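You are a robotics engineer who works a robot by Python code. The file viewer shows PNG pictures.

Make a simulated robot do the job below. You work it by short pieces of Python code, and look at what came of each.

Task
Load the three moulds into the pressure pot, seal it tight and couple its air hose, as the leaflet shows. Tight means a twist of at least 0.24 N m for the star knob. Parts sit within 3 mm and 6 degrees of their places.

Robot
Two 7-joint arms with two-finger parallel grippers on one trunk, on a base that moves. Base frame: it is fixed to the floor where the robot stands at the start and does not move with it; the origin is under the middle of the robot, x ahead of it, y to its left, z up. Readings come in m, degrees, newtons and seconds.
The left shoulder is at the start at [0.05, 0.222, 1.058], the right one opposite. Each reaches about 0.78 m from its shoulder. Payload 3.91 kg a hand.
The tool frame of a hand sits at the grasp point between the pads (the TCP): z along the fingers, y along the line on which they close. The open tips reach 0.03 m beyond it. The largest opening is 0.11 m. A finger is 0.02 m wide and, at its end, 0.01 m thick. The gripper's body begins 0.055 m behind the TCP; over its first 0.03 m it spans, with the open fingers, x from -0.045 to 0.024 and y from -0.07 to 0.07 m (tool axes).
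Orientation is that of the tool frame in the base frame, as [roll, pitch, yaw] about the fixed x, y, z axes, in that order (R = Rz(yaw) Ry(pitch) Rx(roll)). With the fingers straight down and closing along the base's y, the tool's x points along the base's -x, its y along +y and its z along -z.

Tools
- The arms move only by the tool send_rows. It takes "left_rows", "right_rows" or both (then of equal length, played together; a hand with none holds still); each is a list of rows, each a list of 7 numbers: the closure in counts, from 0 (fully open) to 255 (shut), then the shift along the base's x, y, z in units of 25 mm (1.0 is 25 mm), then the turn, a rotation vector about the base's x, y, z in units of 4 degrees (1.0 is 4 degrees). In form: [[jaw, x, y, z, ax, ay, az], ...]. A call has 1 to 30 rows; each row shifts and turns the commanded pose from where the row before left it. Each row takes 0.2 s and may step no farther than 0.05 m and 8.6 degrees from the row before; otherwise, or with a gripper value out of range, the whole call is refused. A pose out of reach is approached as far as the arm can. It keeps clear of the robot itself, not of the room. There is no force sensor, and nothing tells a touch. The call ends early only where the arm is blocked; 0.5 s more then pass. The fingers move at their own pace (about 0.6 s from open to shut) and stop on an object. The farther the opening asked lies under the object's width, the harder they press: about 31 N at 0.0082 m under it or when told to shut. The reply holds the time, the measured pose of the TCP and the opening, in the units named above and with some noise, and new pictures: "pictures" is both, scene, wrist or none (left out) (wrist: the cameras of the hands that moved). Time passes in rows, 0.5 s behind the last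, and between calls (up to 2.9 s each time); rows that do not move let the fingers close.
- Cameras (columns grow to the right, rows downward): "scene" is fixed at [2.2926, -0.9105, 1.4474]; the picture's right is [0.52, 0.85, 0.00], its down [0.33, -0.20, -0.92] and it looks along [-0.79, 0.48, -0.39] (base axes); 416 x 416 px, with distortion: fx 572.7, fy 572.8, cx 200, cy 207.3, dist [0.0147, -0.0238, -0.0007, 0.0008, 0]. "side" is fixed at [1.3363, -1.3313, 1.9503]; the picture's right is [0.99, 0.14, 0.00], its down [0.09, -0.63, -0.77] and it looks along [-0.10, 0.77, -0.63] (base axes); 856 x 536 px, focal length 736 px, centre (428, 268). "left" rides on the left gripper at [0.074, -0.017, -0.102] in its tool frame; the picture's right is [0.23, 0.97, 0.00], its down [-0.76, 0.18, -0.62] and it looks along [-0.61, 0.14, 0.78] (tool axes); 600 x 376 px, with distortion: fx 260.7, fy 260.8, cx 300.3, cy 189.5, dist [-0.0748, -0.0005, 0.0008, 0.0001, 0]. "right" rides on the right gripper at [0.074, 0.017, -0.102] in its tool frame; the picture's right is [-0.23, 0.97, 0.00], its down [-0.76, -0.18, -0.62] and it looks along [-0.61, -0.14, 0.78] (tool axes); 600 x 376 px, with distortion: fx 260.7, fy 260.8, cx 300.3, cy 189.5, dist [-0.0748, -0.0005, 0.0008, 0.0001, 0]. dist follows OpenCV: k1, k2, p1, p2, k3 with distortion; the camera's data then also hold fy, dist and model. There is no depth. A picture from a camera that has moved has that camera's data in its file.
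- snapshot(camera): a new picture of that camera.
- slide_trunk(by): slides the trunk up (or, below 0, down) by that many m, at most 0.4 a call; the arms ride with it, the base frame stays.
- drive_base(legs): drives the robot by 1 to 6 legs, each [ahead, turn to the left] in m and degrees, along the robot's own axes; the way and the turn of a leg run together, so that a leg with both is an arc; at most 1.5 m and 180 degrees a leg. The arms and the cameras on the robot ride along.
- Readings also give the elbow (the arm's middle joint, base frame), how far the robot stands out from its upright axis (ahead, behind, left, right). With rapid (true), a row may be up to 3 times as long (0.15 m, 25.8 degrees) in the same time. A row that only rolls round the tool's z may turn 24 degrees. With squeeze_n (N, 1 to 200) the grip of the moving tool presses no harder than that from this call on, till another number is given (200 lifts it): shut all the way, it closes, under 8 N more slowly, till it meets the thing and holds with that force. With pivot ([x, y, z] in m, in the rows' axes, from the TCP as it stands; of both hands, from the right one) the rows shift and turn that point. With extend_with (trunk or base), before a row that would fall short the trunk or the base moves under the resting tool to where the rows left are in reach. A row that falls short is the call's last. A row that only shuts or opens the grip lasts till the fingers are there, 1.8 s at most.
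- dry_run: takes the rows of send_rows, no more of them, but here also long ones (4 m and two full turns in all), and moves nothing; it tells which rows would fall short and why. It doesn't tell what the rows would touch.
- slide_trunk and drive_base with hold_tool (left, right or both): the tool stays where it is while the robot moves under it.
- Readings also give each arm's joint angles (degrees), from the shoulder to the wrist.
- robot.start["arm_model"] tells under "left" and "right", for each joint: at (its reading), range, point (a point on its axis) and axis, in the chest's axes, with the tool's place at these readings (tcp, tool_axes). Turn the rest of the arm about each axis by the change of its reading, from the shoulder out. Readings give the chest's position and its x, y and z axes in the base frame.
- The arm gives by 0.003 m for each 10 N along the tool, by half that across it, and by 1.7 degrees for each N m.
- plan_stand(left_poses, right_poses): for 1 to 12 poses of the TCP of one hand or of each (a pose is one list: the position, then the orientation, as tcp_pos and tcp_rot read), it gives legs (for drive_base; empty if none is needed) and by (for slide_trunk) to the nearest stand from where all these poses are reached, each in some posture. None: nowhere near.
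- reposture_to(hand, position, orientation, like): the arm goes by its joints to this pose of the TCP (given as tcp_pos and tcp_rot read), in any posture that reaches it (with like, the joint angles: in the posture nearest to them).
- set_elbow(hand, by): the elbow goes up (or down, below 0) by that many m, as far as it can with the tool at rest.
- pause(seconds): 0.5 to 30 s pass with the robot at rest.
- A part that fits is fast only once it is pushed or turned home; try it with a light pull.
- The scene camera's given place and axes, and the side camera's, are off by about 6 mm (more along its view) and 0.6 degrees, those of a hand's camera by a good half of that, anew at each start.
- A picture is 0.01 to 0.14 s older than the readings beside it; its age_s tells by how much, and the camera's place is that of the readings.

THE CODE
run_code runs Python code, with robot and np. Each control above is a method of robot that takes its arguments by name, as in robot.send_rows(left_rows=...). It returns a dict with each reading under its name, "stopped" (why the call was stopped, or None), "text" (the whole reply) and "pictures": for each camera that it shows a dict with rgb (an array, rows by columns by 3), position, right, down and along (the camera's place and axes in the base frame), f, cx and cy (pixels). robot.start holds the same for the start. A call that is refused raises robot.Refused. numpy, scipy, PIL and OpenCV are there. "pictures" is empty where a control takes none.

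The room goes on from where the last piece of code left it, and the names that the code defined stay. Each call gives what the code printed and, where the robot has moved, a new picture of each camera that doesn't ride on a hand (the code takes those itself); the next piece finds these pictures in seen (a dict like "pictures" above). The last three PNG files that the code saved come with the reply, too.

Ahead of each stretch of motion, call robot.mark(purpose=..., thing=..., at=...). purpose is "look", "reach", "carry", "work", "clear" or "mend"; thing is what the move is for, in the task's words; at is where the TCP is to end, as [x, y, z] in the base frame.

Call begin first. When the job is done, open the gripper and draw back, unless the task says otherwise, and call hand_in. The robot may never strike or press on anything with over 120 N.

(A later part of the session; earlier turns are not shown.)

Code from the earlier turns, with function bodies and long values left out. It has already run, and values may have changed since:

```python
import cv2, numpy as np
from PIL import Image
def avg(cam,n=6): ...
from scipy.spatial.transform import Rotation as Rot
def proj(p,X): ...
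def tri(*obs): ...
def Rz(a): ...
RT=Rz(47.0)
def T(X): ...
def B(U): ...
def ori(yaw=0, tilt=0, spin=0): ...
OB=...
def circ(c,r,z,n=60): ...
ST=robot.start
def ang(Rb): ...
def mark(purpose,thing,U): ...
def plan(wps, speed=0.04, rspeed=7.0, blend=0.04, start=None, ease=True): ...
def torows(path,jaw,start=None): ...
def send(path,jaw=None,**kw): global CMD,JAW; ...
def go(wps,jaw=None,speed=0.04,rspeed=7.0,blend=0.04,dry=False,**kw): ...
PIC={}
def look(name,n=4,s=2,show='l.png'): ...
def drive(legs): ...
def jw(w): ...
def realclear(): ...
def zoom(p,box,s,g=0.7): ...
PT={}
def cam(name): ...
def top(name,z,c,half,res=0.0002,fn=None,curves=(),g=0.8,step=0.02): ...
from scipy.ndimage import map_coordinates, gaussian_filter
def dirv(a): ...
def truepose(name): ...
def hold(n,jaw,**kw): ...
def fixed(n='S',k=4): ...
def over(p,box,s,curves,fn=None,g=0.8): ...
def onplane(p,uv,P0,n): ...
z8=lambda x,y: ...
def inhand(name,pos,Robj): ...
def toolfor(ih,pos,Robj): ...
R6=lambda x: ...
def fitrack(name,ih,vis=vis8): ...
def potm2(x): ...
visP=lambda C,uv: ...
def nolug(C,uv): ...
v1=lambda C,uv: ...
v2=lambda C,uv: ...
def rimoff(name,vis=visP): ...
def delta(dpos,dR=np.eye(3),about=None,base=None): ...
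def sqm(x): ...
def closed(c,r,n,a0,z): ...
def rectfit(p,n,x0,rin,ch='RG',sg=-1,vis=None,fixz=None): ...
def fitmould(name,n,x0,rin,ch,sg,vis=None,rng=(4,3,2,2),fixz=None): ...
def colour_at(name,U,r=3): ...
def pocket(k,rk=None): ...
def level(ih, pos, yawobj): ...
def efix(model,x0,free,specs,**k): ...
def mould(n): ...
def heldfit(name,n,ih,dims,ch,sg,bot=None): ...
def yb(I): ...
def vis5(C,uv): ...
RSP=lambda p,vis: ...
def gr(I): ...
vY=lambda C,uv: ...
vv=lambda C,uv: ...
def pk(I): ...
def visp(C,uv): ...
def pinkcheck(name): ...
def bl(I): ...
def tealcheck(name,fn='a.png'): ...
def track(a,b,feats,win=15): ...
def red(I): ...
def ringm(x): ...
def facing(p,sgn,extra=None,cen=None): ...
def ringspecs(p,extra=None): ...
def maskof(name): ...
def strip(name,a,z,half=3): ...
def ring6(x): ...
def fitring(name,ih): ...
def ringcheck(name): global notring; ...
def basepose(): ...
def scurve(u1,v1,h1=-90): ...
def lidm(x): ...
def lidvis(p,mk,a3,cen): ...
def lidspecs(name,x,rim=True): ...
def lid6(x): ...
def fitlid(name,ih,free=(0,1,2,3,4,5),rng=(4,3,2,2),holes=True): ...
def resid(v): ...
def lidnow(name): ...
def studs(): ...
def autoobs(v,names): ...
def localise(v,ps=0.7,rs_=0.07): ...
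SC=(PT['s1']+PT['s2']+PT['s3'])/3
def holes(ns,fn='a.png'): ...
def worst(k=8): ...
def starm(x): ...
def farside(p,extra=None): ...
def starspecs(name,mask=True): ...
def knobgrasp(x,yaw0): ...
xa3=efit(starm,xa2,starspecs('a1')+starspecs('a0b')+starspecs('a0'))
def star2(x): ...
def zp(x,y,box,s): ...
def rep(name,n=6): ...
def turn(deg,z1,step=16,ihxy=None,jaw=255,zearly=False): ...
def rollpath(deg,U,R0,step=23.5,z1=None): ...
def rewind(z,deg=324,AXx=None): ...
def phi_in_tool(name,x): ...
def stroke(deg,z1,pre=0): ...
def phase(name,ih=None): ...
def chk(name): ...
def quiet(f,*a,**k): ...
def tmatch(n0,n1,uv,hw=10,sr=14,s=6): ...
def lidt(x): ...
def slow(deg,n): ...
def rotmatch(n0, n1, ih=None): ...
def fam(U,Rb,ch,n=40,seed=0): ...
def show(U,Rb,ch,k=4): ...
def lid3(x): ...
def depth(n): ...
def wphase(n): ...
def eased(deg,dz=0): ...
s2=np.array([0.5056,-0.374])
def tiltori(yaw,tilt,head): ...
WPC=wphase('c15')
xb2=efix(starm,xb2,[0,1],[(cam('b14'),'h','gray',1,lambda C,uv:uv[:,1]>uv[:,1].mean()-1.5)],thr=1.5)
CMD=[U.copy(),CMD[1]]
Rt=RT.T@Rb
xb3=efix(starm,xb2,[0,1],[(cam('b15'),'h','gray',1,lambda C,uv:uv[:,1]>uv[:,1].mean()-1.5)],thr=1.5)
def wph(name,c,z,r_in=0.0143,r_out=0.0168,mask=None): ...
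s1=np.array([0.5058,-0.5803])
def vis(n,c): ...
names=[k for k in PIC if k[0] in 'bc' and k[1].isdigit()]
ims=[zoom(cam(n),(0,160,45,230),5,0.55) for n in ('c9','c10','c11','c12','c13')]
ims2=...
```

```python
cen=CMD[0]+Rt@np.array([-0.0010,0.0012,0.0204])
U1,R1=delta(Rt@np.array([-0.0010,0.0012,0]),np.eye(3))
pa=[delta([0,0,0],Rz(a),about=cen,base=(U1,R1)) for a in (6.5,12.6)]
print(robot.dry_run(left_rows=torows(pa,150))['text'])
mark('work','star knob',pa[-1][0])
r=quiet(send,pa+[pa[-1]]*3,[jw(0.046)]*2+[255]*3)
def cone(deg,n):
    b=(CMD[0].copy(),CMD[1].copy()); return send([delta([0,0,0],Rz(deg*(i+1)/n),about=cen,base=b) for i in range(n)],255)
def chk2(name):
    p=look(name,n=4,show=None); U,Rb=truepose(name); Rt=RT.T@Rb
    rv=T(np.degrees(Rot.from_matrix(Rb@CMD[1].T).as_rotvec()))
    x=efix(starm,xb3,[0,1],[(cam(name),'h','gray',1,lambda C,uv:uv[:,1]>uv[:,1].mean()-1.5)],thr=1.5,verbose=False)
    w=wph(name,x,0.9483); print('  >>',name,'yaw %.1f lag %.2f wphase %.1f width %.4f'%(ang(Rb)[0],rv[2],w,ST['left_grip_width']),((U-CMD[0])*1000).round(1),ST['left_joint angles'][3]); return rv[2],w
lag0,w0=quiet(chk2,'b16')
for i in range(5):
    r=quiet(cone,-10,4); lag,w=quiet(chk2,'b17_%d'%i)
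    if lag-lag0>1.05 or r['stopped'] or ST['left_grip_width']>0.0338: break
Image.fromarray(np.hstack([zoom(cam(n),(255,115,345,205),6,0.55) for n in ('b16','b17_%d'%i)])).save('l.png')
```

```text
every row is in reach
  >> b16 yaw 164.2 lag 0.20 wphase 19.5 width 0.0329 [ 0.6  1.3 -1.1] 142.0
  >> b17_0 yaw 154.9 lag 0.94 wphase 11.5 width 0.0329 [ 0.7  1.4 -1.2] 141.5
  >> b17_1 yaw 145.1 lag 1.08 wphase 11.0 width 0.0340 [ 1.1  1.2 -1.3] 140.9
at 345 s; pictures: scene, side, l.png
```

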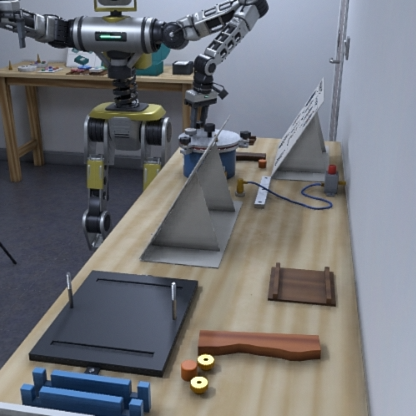

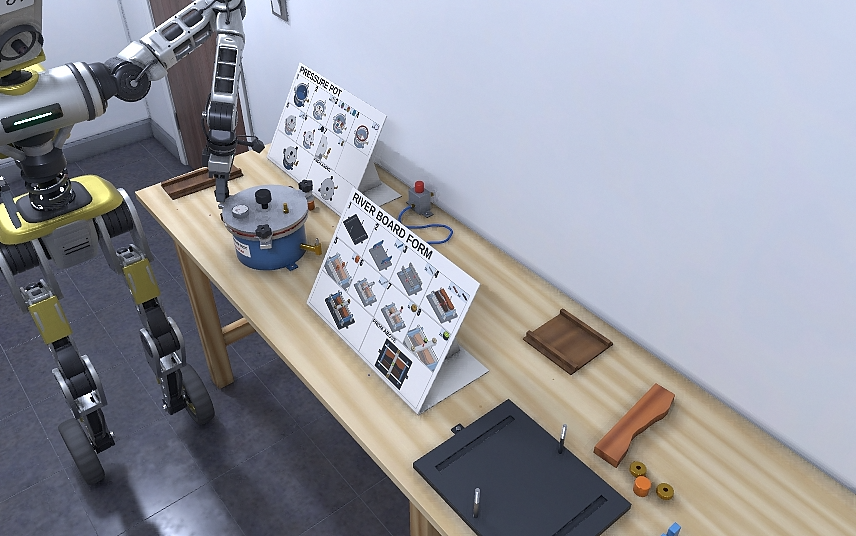

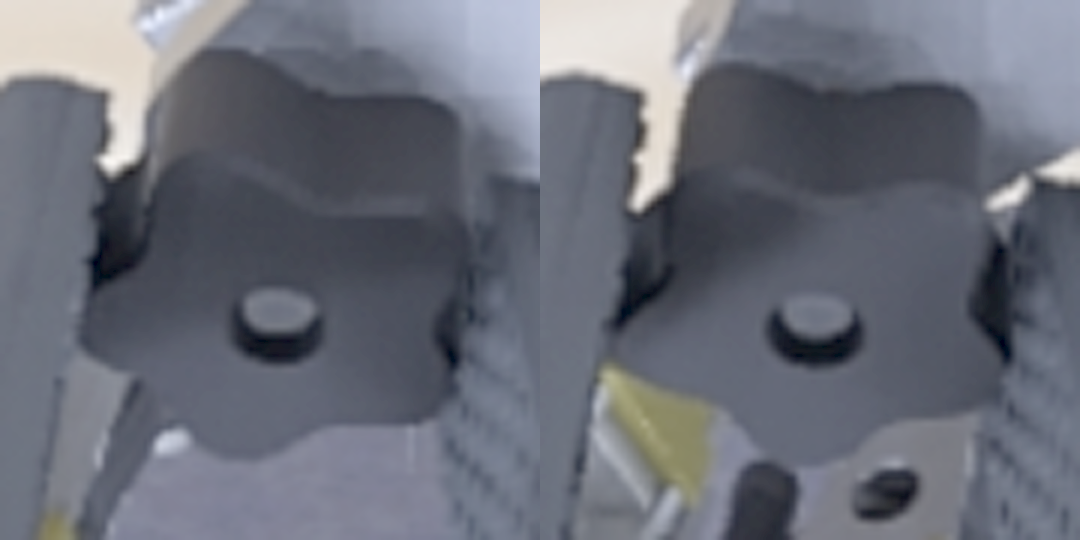

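```python
r=quiet(cone,-24,6); lag,w=quiet(chk2,'b18')
for i in range(4):
    r=quiet(cone,-3,6); lag,w=quiet(chk2,'b19_%d'%i)
    if lag-lag0>1.25 or r['stopped'] or ST['left_grip_width']>0.0334: break
Image.fromarray(np.hstack([zoom(cam(n),(255,115,345,205),6,0.55) for n in ('b18','b19_%d'%i)])).save('l.png')
```

```text
>> b18 yaw 120.2 lag 0.23 wphase 8.5 width 0.0331 [ 1.7  1.4 -0.8] 140.7
  >> b19_0 yaw 118.0 lag 1.04 wphase 9.5 width 0.0330 [ 1.9  1.1 -0.3] 140.7
  >> b19_1 yaw 115.7 lag 1.70 wphase 10.5 width 0.0331 [ 2.2  1.5 -0.4] 140.8
at 349 s; pictures: scene, side, l.png
```

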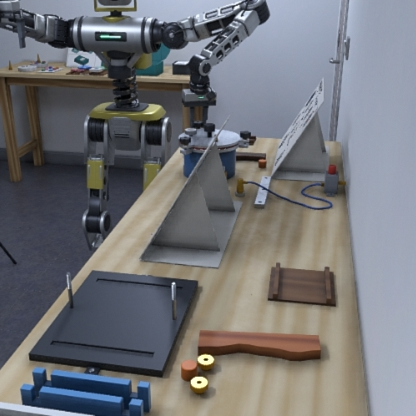

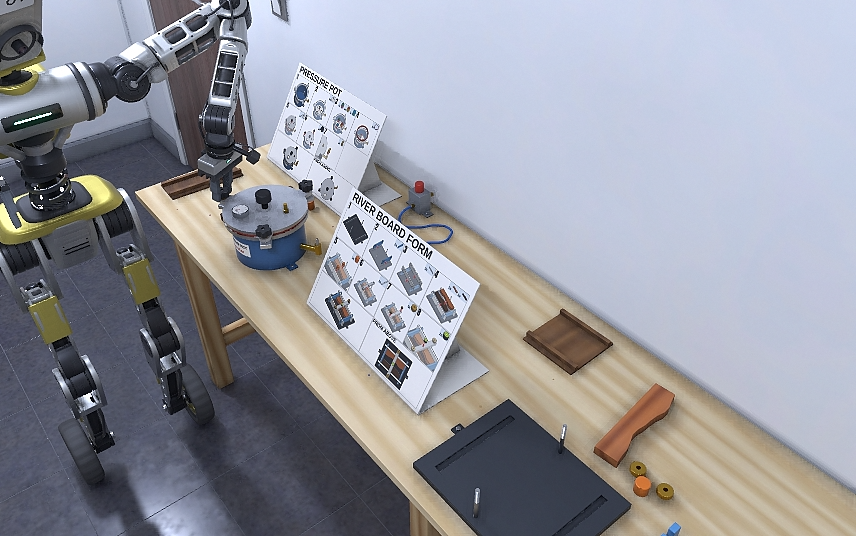

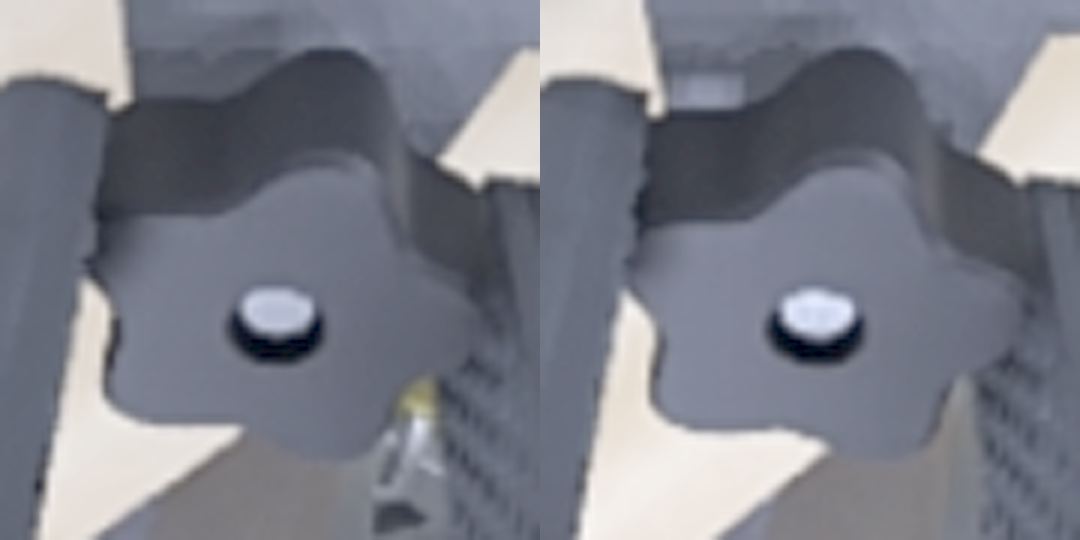

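```python
U0,R0=CMD[0].copy(),CMD[1].copy(); zt=(RT.T@R0)[:,2]
wps=[(U0-zt*0.055,R0),([0.505,-0.48,1.025],ori(112,3)),(np.r_[s1,1.008],ori(111))]
mark('clear','star knob',U0-zt*0.055); r=quiet(hold,2,jw(0.05))
mark('reach','star knob',np.r_[s1,0.962])
r=go(wps,jaw=jw(0.05),blend=0.02)
p=look('a17',show=None); U,Rb=truepose('a17')
xa5=np.r_[s1,0.9478,39,xa3[4:]]
xa5=efix(starm,xa5,[0,1],[(cam('a17'),'h','gray',1,lambda C,uv:uv[:,1]>uv[:,1].mean()-1.5)],thr=1.5)
xa5[3]=wph('a17',xa5,0.9478); print(xa5)
over(cam('a17'),(100,0,500,280),3,list(starm(xa5).values()),fn='l.png');
```

```text
t 352.3 stopped None tcp [ 0.5058 -0.5787  1.0067] yaw,tu,tv [111.1    0.02   0.22] w 0.0502 q [-44.4, 124.6, 25.4, 108.4, -72.1, 60.9, 55.2] elb [ 0.633 -0.357  1.33 ]
   base [ 0.1696 -0.1745] -89.8 chest [ 0.1702 -0.1729  1.2187]
   err mm [-0.   1.6 -1.3] rot [ 0.22 -0.02  0.1 ]
    ["left joints allow a turn about the tool's z of: [230.0, -130.0]"]
   cam-derived tcp [ 0.5063 -0.5799  1.0071] [111.2   -0.19   0.17]
fit [ 0.505  -0.5795] n [12] med 0.13
[ 0.505  -0.5795  0.9478 26.      0.0162  0.0024  0.004 ]
at 352 s; pictures: scene, side, l.png
```

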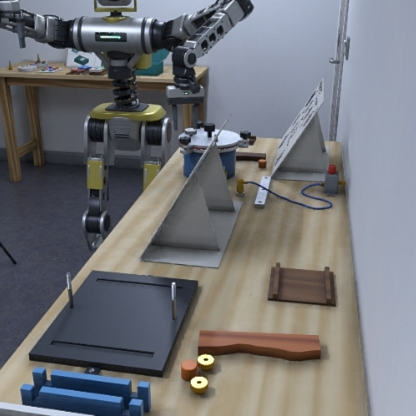

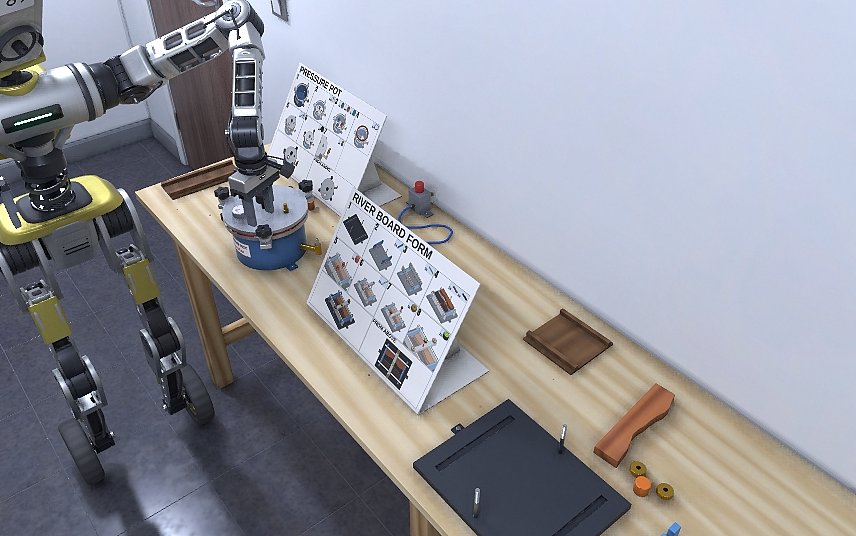

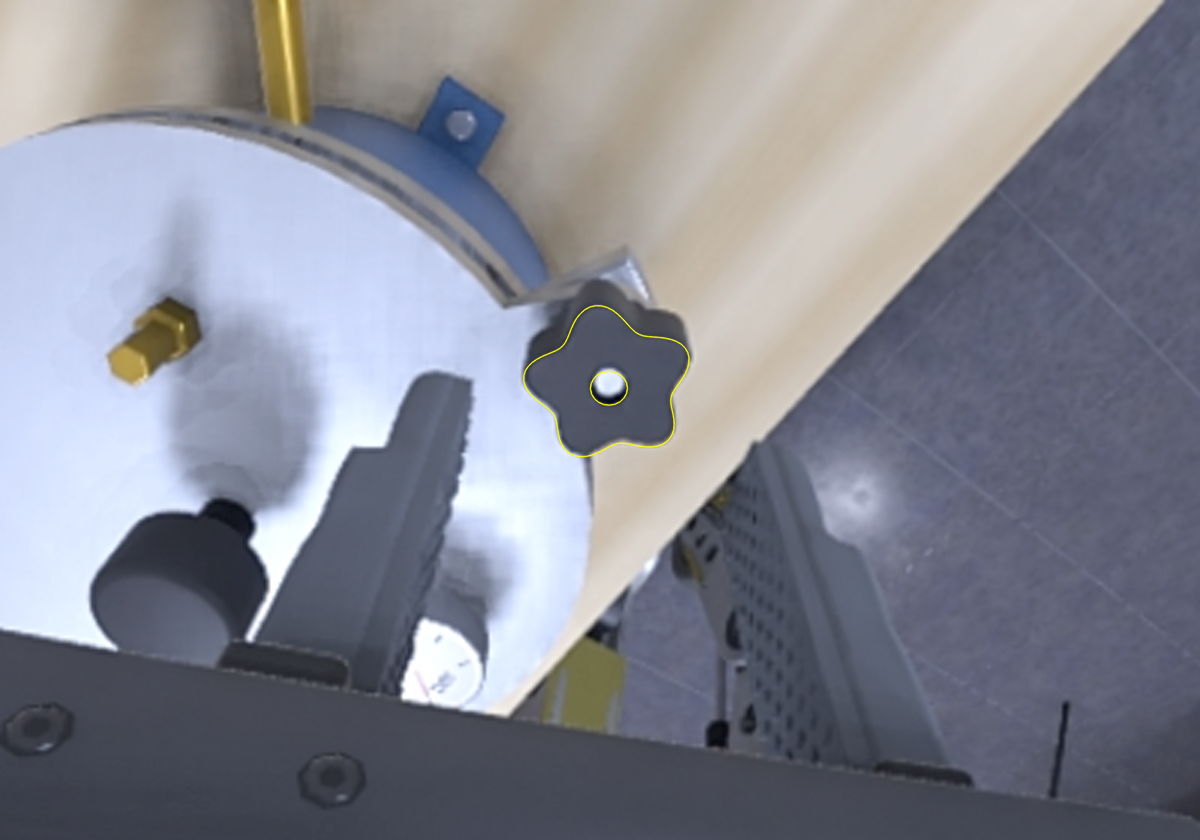

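```python
CMD=[U.copy(),ori(ang(Rb)[0])]
G=np.r_[(xa5[:2]+s1)/2,0.9622]
r=quiet(go,[(G,ori(98))],jaw=jw(0.047),speed=0.018)
IH=np.array([0,0,0.0144])
x=rep('a18',n=4)
U,Rb=truepose('a18'); Rt=RT.T@Rb; e=Rt.T@(x[:3]-U); e[2]=0; e[0]*=0.6
mark('work','star knob',G)
r=quiet(send,[(CMD[0]+Rt@e,CMD[1])]*3,[jw(0.045),255,255])
lag0,ph=quiet(chk,'a19'); print(wphase('a19'),ST['left_grip_width'])
for i in range(6):
    r=quiet(slow,-3,3); lag,ph=quiet(chk,'a20_%d'%i); print(wphase('a20_%d'%i),ST['left_grip_width'])
    if lag-lag0>1.0 or r['stopped'] or ST['left_grip_width']>0.0334: break
Image.fromarray(zoom(cam('a20_%d'%i),(0,0,600,376),2,0.8)).save('l.png')
```

```text
cam-derived tcp [ 0.5076 -0.5813  0.962 ] [97.75 -0.05  0.05]
  true [ 0.507  -0.5807  0.9621] [97.73  0.03 -0.02] cmd [ 0.5054 -0.5799  0.9622] 98.0 hole in tool [-1.21  2.13 14.4 ]
  >> a19 z 0.9622 lag -0.24 phase 71.5
25.261415284229486 0.0329
  >> a20_0 z 0.9628 lag 1.12 phase 1.0
25.121277731798358 0.033
at 355 s; pictures: scene, side, l.png
```

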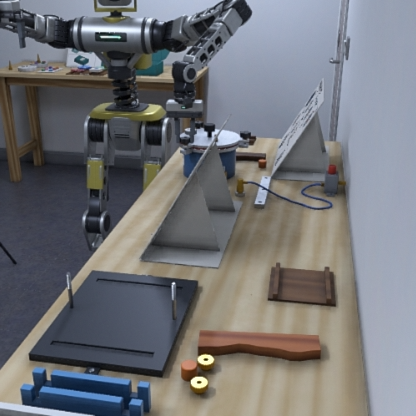

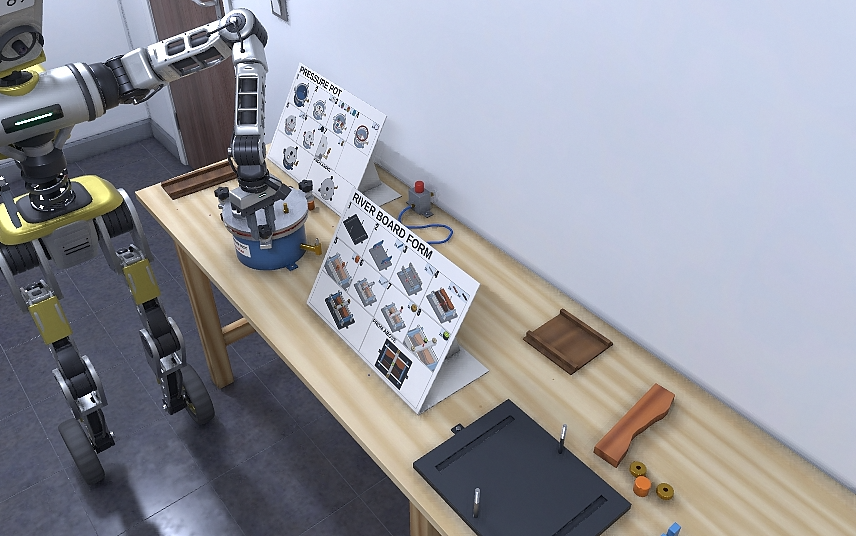

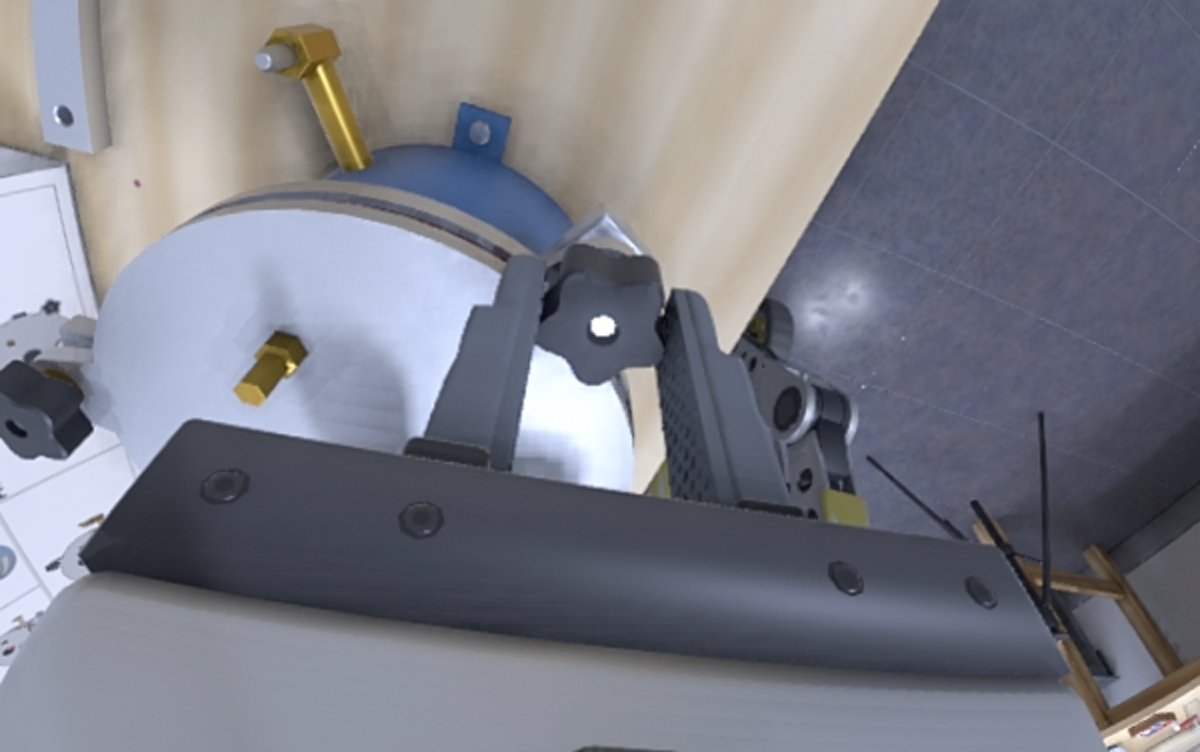

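```python
def crops(names,X,hw=22,s=7,g=0.8,curves=None,cols=4):
    ims=[]; boxes={}
    for n in names:
        p=cam(n); uv=proj(p,B(X))[0]; x0=int(np.clip(uv[0]-hw,0,600-2*hw)); y0=int(np.clip(uv[1]-hw,0,376-2*hw)); box=(x0,y0,x0+2*hw,y0+2*hw); boxes[n]=box
        im=over(p,box,s,curves or [],g=g) if curves else zoom(p,box,s,g); im=np.ascontiguousarray(im)
        cv2.putText(im,n,(3,14),0,0.5,(255,0,0),1); ims.append(im)
    while len(ims)%cols: ims.append(np.zeros_like(ims[0]))
    return np.vstack([np.hstack(ims[i:i+cols]) for i in range(0,len(ims),cols)]),boxes
PL=tri((cam('a7'),(136.3,60.8)),(cam('a11'),(169.7,156.3)),(cam('a20_0'),(133.7,29.8)),(cam('c7'),(309.3,217.3)))
print(T(PL[0]),PL[1]); PL=T(PL[0])
CP=tri((cam('a8'),(501.3,153.3)),(cam('a11'),(78.3,120.7)),(cam('b3'),(572.3,127.3))); print(T(CP[0]),CP[1]); CP=T(CP[0])
im,bxP=crops(['a7','a11','a20_0','c7','a15_1','a15_0','pot2','rack6'],PL-[0,0,0.012]); Image.fromarray(im).save('l.png')
im,bxC=crops(['a8','a11','b3','a14','pot1','pot2','rack0','rack6'],CP-[0,0,0.02],hw=38,s=4); Image.fromarray(im).save('m.png')
```

```text
[ 0.6327 -0.5947  0.8638] [0.0001 0.0007 0.0006 0.0002]
[ 0.6964 -0.6631  0.8487] [0.001  0.0004 0.0008]
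at 355 s; pictures: l.png, m.png
```

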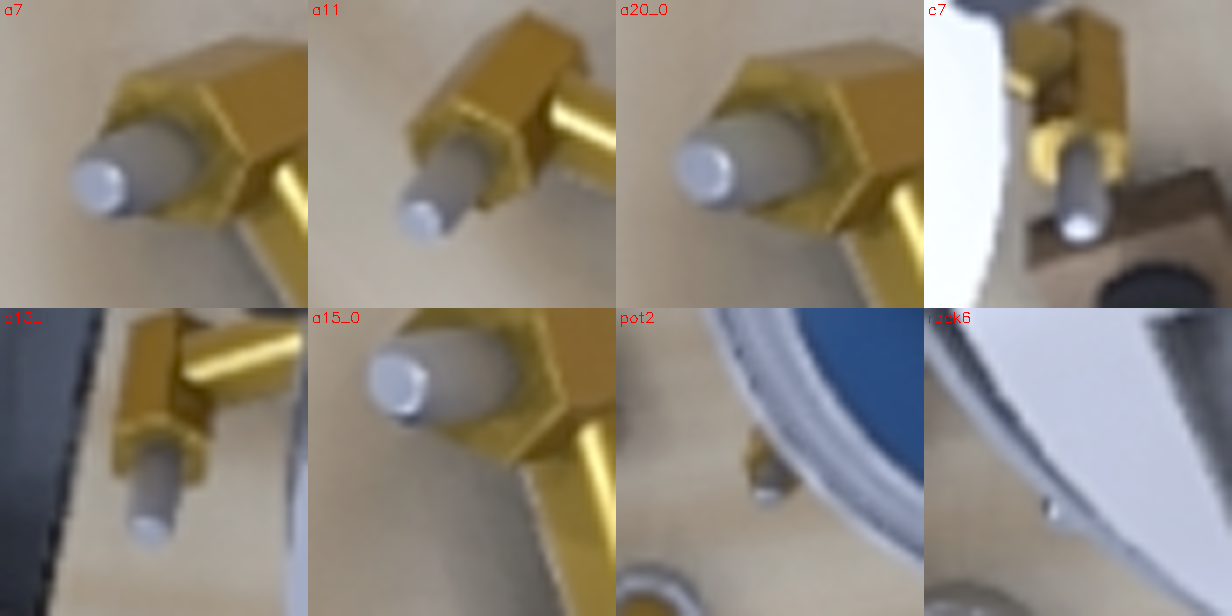

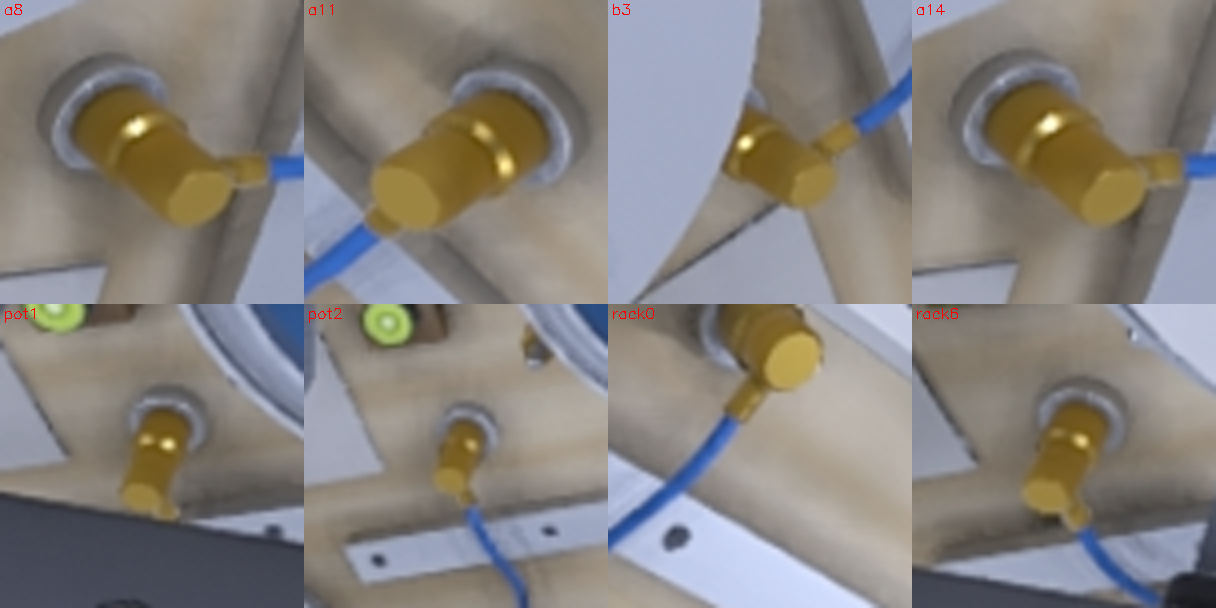

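```python
def cp(bx,n,x,y,s,col,row,W): return zp(x-col*W,y-row*W,bx[n][:2],s)
P=lambda n,x,y,c,r:(cam(n),cp(bxP,n,x,y,7,c,r,308))
X,e=tri(P('a7',100,187,0,0),P('a11',421,218,1,0),P('a20_0',703,172,2,0),P('c7',1080,225,3,0),P('a15_1',148,530,0,1),P('a15_0',398,385,1,1)); PL=T(X); print('plug',PL,e*1000)
Cc=lambda n,x,y,c,r:(cam(n),cp(bxC,n,x,y,4,c,r,304))
X,e=tri(Cc('a8',199,198,0,0),Cc('a11',407,198,1,0),Cc('b3',812,186,2,0),Cc('a14',1113,196,3,0),Cc('pot1',141,497,0,1),Cc('pot2',449,480,1,1),Cc('rack0',791,360,2,1),Cc('rack6',1046,496,3,1)); CP=T(X); print('coupler top',CP,e*1000)
X,e=tri(Cc('a8',270,169,0,0),Cc('a11',372,229,1,0),Cc('b3',856,128,2,0),Cc('a14',1184,167,3,0),Cc('pot2',471,506,1,1),Cc('rack0',733,417,2,1),Cc('rack6',1083,529,3,1)); BB=T(X); print('barb end',BB,e*1000,'heading',np.degrees(np.arctan2(*(BB-CP)[1::-1])))
cur=[circ(CP[:2],0.009,CP[2],30),circ(CP[:2],0.011,CP[2]-0.025,30),circ(CP[:2],0.011,0.8015+0.003,30),circ(CP[:2],0.0165,0.8015+0.006,30),np.array([CP,[CP[0],CP[1],BB[2]],BB])]
im,_=crops(['a8','a11','a14','rack6'],CP-[0,0,0.02],hw=38,s=8,curves=cur,cols=2); Image.fromarray(im).save('m.png')
hexa=lambda z,r,ph:np.array([[PL[0]+r*np.cos(a),PL[1]+r*np.sin(a),z] for a in np.radians(ph+60*np.arange(7))])
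cur=[circ(PL[:2],0.003,PL[2],20),circ(PL[:2],0.0045,PL[2]-0.016,20),hexa(PL[2]-0.016,0.0098,0)]
im,_=crops(['a7','a11','a20_0','c7','a15_1','a15_0'],PL-[0,0,0.012],s=9,curves=cur,cols=3); Image.fromarray(im).save('l.png')
```

```text
plug [ 0.6327 -0.595   0.8659] [0.153  0.2229 0.2488 0.8167 0.0527 0.5134]
coupler top [ 0.6953 -0.6626  0.8509] [0.5115 0.964  0.9007 0.251  0.3185 0.6756 0.2298 0.199 ]
barb end [ 0.7185 -0.6619  0.8432] [0.3345 0.8203 0.638  0.2131 0.8796 1.5579 0.6012] heading 1.7013579448189868
at 355 s; pictures: m.png, l.png
```

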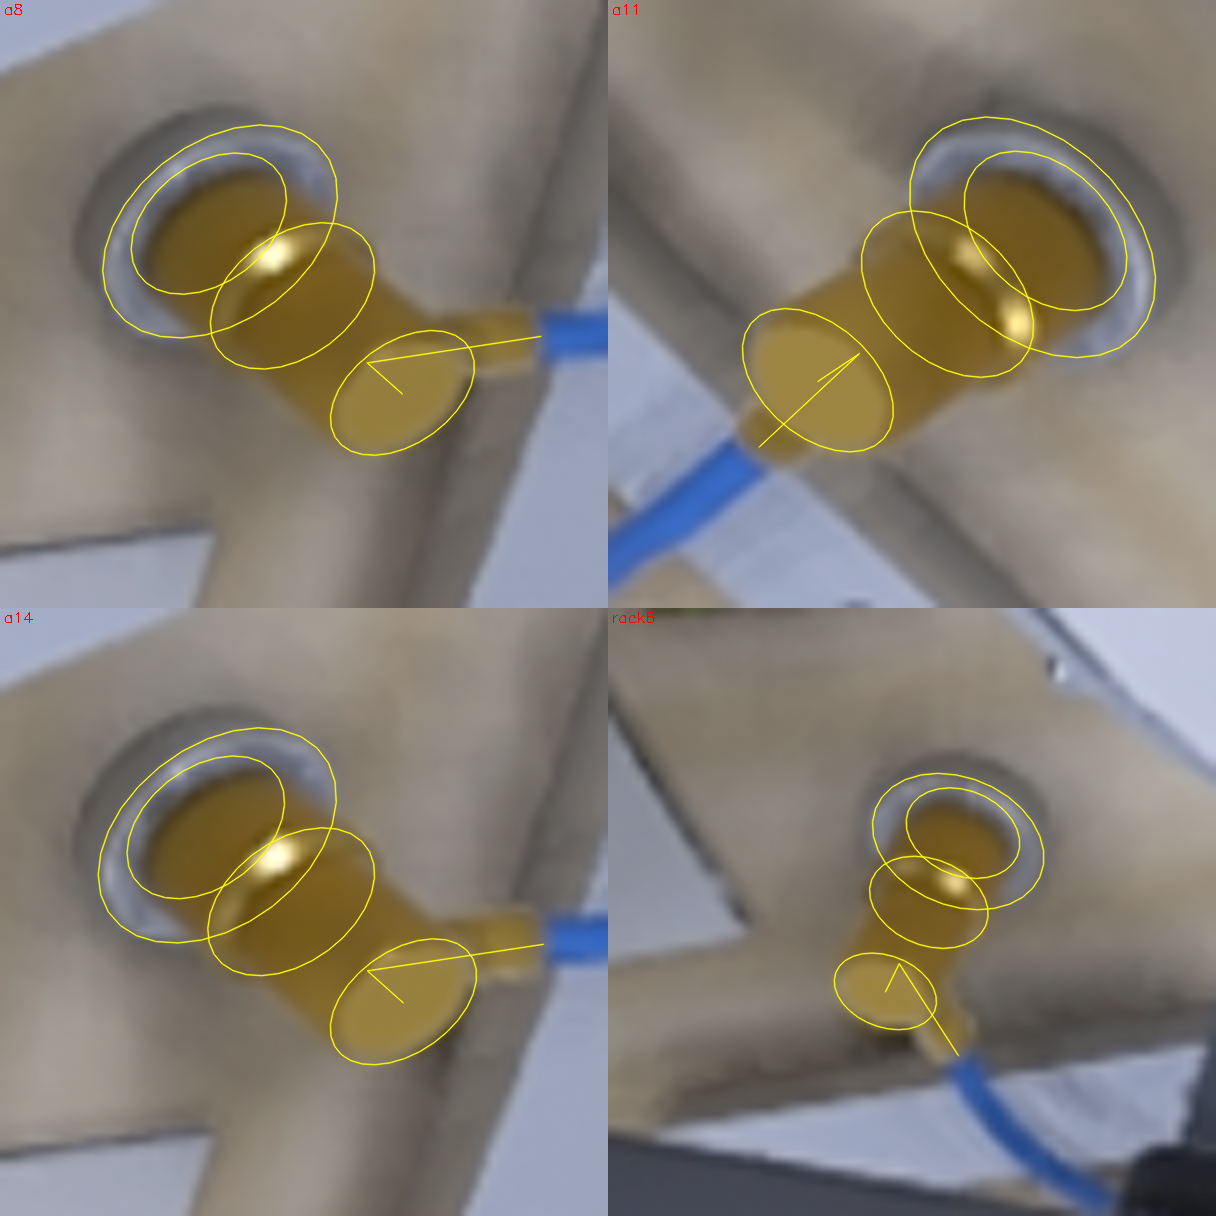

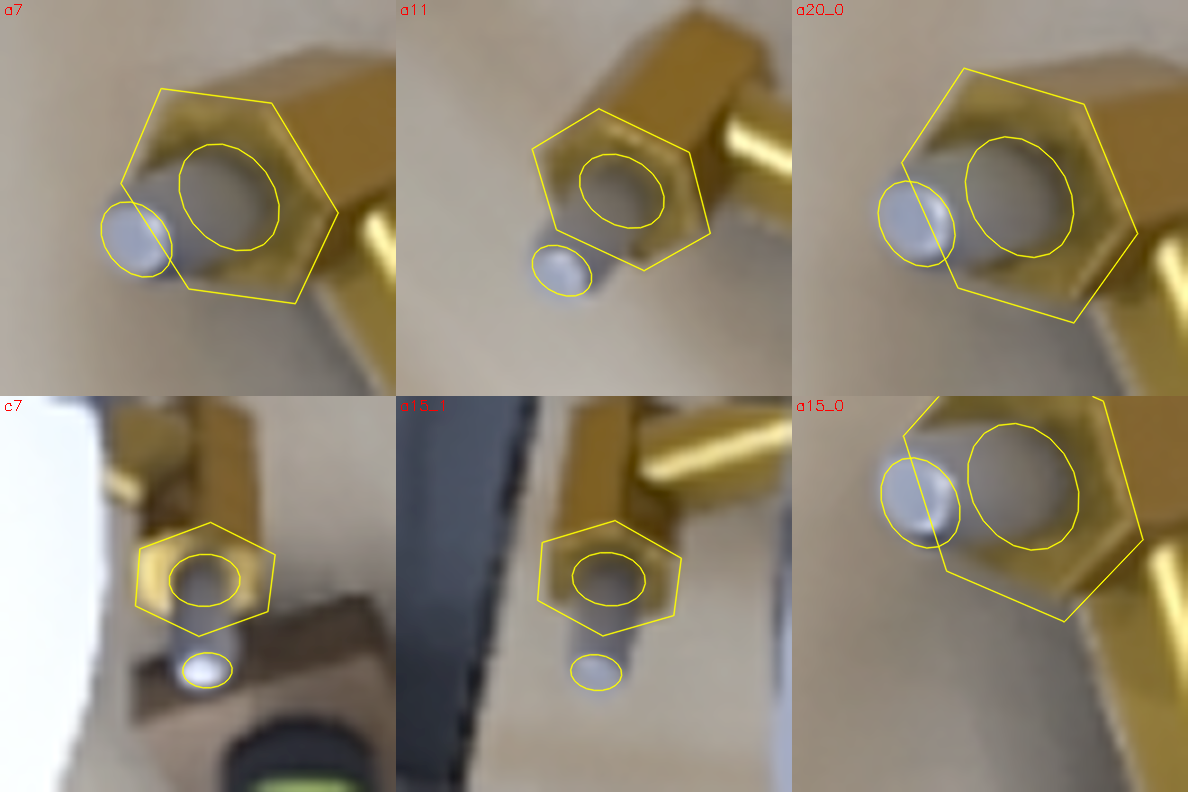

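```python
E=OB['e2']; print(E.min(0),E.max(0),len(E))
S=dict(fixed('S')); S['rgb']=avg('side',4)['rgb']; C=dict(fixed('C')); C['rgb']=avg('scene',4)['rgb']
edge=np.array([[0.517,-0.72,0.8015],[0.667,-0.72,1.067],[0.667,-1.145,1.067],[0.517,-1.145,0.8015]])
e2=np.vstack([np.linspace(edge[i],edge[i+1],20) for i in range(3)])
a=over(S,(295,170,415,320),4,[e2]); b=over(C,(165,100,265,250),4,[e2])
Image.fromarray(np.hstack([a,b])).save('l.png')
ims=[over(cam(n),(0,0,600,376),1,[e2[:21]]) for n in ('a3','b3','a15_1','a8')]
Image.fromarray(np.vstack([np.hstack(ims[:2]),np.hstack(ims[2:])])).save('m.png')
```

```text
[ 0.517 -1.145  0.803] [ 0.663 -0.72   1.067] 875
at 355 s; pictures: l.png, m.png
```

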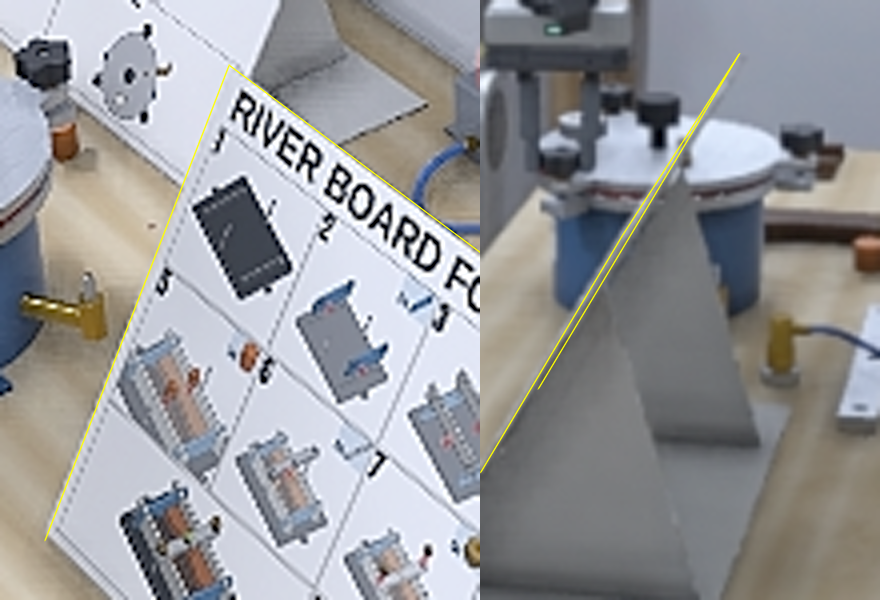

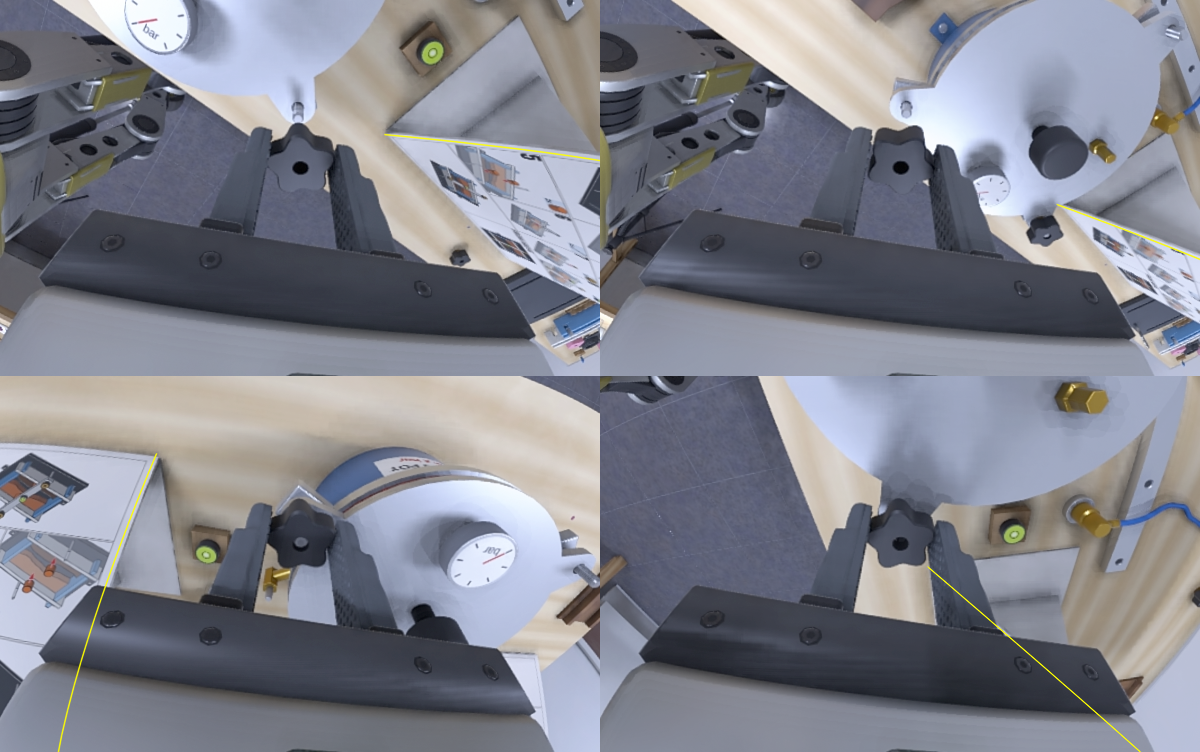

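```python
Ee=np.array([[0.517+0.15*t,v,0.8015+0.2655*t] for t in np.linspace(0,1,80) for v in np.linspace(-0.72,-0.80,17)])
def cyl(c,r,z0,z1,n=72,m=6,fill=False):
    o=[circ(c,r,z,n) for z in np.linspace(z0,z1,m)]
    if fill: o+=[circ(c,rr,z1,n) for rr in np.linspace(0,r,8)[1:-1]]
    return np.vstack(o)
POT=np.vstack([cyl(SC[:2],0.1035,0.903,0.926,360,8,True),cyl(SC[:2],0.090,0.80,0.903,180,10),cyl(SC[:2],0.018,0.93,0.968,24,3,True),cyl(np.array(SC[:2])+0.057*dirv(-60),0.008,0.926,0.957,12,4,True)]+[cyl(np.array(PT[k][:2]),0.019,0.90,0.949,24,6,True) for k in('s1','s2','s3')])
def toolclear(U,Rb,w,X):
    Y=(X-U)@(RT.T@Rb)
    def box(lo,hi): return np.linalg.norm(np.maximum(0,np.maximum(np.array(lo)-Y,Y-np.array(hi))),axis=1).min()
    f=min(min(box((-0.01,min(s*w/2,s*(w/2+t)),-0.055),(0.01,max(s*w/2,s*(w/2+t)),z1)) for t,z1 in((0.011,0.03),(0.0175,0.002))) for s in(-1,1))
    b=box((-0.045,-0.07,-0.11),(0.03,0.07,-0.055)); c=box((0.02,-0.045,-0.135),(0.095,0.02,-0.08))
    zz=np.clip(Y[:,2],-0.19,-0.11); wr=min((np.sqrt(Y[:,0]**2+Y[:,1]**2+(Y[:,2]-zz)**2)-0.05).min(),(np.linalg.norm(Y-[0,0,-0.19],axis=1)-0.062).min())
    return np.array([f,b,c,wr])
def gpose(top,psi,tau,dep=0.011):
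    Rb=ori(psi,tau); zt=(RT.T@Rb)[:,2]; return np.array(top)-[0,0,dep]-zt*0.0205,Rb
barb=np.vstack([np.c_[np.full(12,CP[0]+d),CP[1]+0.0007*d/0.023+0.004*np.cos(np.arange(12)*np.pi/6),0.8432+0.004*np.sin(np.arange(12)*np.pi/6)] for d in np.linspace(0.009,0.04,12)])
FT=np.r_[PL[:2],0.850+0.0485]
for psi in (-20,-15,-10,0):
    for tau in (0,-6,-12,-18):
        G,Rb=gpose(CP,psi,tau); F,_=gpose(FT,psi,tau)
        e0=toolclear(G,Rb,0.034,Ee); e1=toolclear(G+[0,0,0.027],Rb,0.034,Ee)
        path=[G+[0,0,0.027]+(F+[0,0,0.05]-G-[0,0,0.027])*t for t in np.linspace(0,1,8)]
        e2_=np.min([toolclear(u,Rb,0.019,Ee) for u in path],0)
        pt=toolclear(F,Rb,0.019,POT); pt2=toolclear(F,Rb,0.027,POT)
        print(psi,tau,'easel',(np.minimum(e0,e1)*1000).round(0),'path',(e2_*1000).round(0),'pot',(pt*1000).round(0),'open %.0f'%(pt2[0]*1000),'barb %.1f'%(toolclear(G,Rb,0.019,barb)[0]*1000))
```

```text
-20 0 easel [73. 14. 27.  3.] path [70. 11. 27.  3.] pot [ 8. 23. 39. 43.] open 6 barb 1.4
-20 -6 easel [78. 24. 26.  9.] path [72. 13. 26.  9.] pot [10. 31. 44. 51.] open 8 barb 1.4
-20 -12 easel [84. 35. 25. 20.] path [74. 15. 25. 19.] pot [12. 38. 50. 54.] open 10 barb 1.3
-20 -18 easel [90. 46. 24. 34.] path [76. 18. 24. 30.] pot [13. 39. 57. 58.] open 11 barb 0.7
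-15 0 easel [75. 18. 24.  3.] path [70.  9. 24.  3.] pot [ 7. 19. 41. 43.] open 4 barb 2.2
-15 -6 easel [80. 28. 23. 10.] path [73. 14. 23. 10.] pot [ 8. 27. 46. 51.] open 6 barb 2.2
-15 -12 easel [86. 40. 23. 23.] path [75. 17. 23. 23.] pot [10. 36. 52. 53.] open 8 barb 2.2
-15 -18 easel [92. 52. 22. 38.] path [78. 21. 22. 35.] pot [12. 37. 58. 56.] open 9 barb 1.9
-10 0 easel [76. 23. 21.  3.] path [71. 10. 21.  3.] pot [ 6. 14. 41. 43.] open 3 barb 3.3
-10 -6 easel [82. 33. 20. 12.] path [73. 13. 20. 12.] pot [ 7. 22. 49. 50.] open 4 barb 3.2
-10 -12 easel [89. 45. 20. 25.] path [76. 19. 20. 25.] pot [ 9. 31. 54. 53.] open 6 barb 3.2
-10 -18 easel [95. 57. 19. 41.] path [80. 24. 19. 39.] pot [10. 35. 59. 55.] open 7 barb 3.2
0 0 easel [81. 33. 12.  3.] path [71. 10. 12.  3.] pot [ 4.  6. 41. 43.] open 1 barb 5.2
0 -6 easel [87. 44. 12. 15.] path [75. 17. 12. 15.] pot [ 5. 13. 54. 49.] open 2 barb 5.2
0 -12 easel [94. 55. 12. 30.] path [79. 24. 12. 30.] pot [ 6. 20. 57. 51.] open 3 barb 5.2
0 -18 easel [101.  68.  12.  48.] path [84. 31. 12. 46.] pot [ 8. 28. 61. 52.] open 4 barb 5.1
at 355 s; pictures: none, as the robot has not moved
```

```python
G,RG=gpose(CP,-13,-13); print(G)
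U0,R0=CMD[0].copy(),CMD[1].copy(); y0=ang(R0)[0]
TP=np.array([0.715,-0.475,1.015])
wps=[(np.r_[U0[:2],1.012],ori(y0-4)),([0.62,-0.53,1.025],ori(40,-5)),(TP,RG)]
print(np.min([toolclear(u,Rb,0.05,Ee) for u,Rb in plan(wps)],0).round(3),np.min([toolclear(u,Rb,0.05,POT) for u,Rb in plan(wps)[2:]],0).round(3),toolclear(TP-[0,0.13,0],RG,0.04,Ee).round(3))
mark('clear','star knob',np.r_[U0[:2],1.012]); r=quiet(hold,2,jw(0.05))
mark('reach','air hose coupler',G)
path=plan(wps,rspeed=8,blend=0.025); jaws=[jw(0.05)]*4+[jw(0.04)]*(len(path)-4)
d=robot.dry_run(left_rows=torows(path,100))['text']; print(d)
if d.startswith('every'):
    r=send(path,jaws)
    p=look('k0',show=None)
    s3=np.array(PT['s3']); print('C phase now',wph('k0',s3,0.9483),'left at',WPC)
    Image.fromarray(top('k0',0.9483,s3[:2],0.03,0.00015,curves=[starm(np.r_[s3[:2],0.9483,WPC,0.0153,0.0023,0.004])['s']],g=0.55)).save('m.png')
    r=drive([[0.13,0]]); realclear()
    p=look('k1',n=6,show=None)
    cur=[circ(CP[:2],0.009,CP[2],30),circ(CP[:2],0.0165,0.8075,30),circ(PL[:2],0.003,PL[2],20)]
    over(cam('k1'),(0,0,600,376),2,cur,fn='l.png')
```

```text
[ 0.6998 -0.6636  0.8598]
[0.143 0.12  0.107 0.156] [0.029 0.104 0.142 0.12 ] [0.088 0.054 0.085 0.092]
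every row is in reach
t 359.7 stopped None tcp [ 0.7151 -0.4742  1.0128] yaw,tu,tv [-13.1  -12.82   2.65] w 0.0402 q [-24.2, 74.4, 36.9, 88.0, -92.4, 105.9, -111.7] elb [ 0.681 -0.208  1.15 ]
   base [ 0.1696 -0.1745] -89.8 chest [ 0.1702 -0.1733  1.2183]
   err mm [ 0.1  0.8 -2.2] rot [-0.26  0.16 -0.03]
    ["left joints allow a turn about the tool's z of: [60.0, -280.0]"]
   cam-derived tcp [ 0.7164 -0.475   1.0142] [-13.11 -12.69   2.78]
C phase now 3.5 left at 3.5364912348566406
t 361.3 stopped None tcp [ 0.7156 -0.6026  1.0136] yaw,tu,tv [-12.9  -12.73   2.59] w 0.0402 q [-24.2, 74.5, 36.9, 88.1, -92.5, 105.9, -111.5] elb [ 0.685 -0.337  1.151]
   base [ 0.1704 -0.3028] -90.1 chest [ 0.1708 -0.3016  1.2182]
fk err [ 0.9 -0.6  0.9] {'e1': (0.153, 0.117), 'e2': (0.092, 0.058), 'wall': (0.204, 0.214), 'pot': (0.158, 0.135)}
   cam-derived tcp [ 0.7158 -0.6032  1.0131] [-12.92 -12.67   2.72]
at 361 s; pictures: scene, side, m.png, l.png
```

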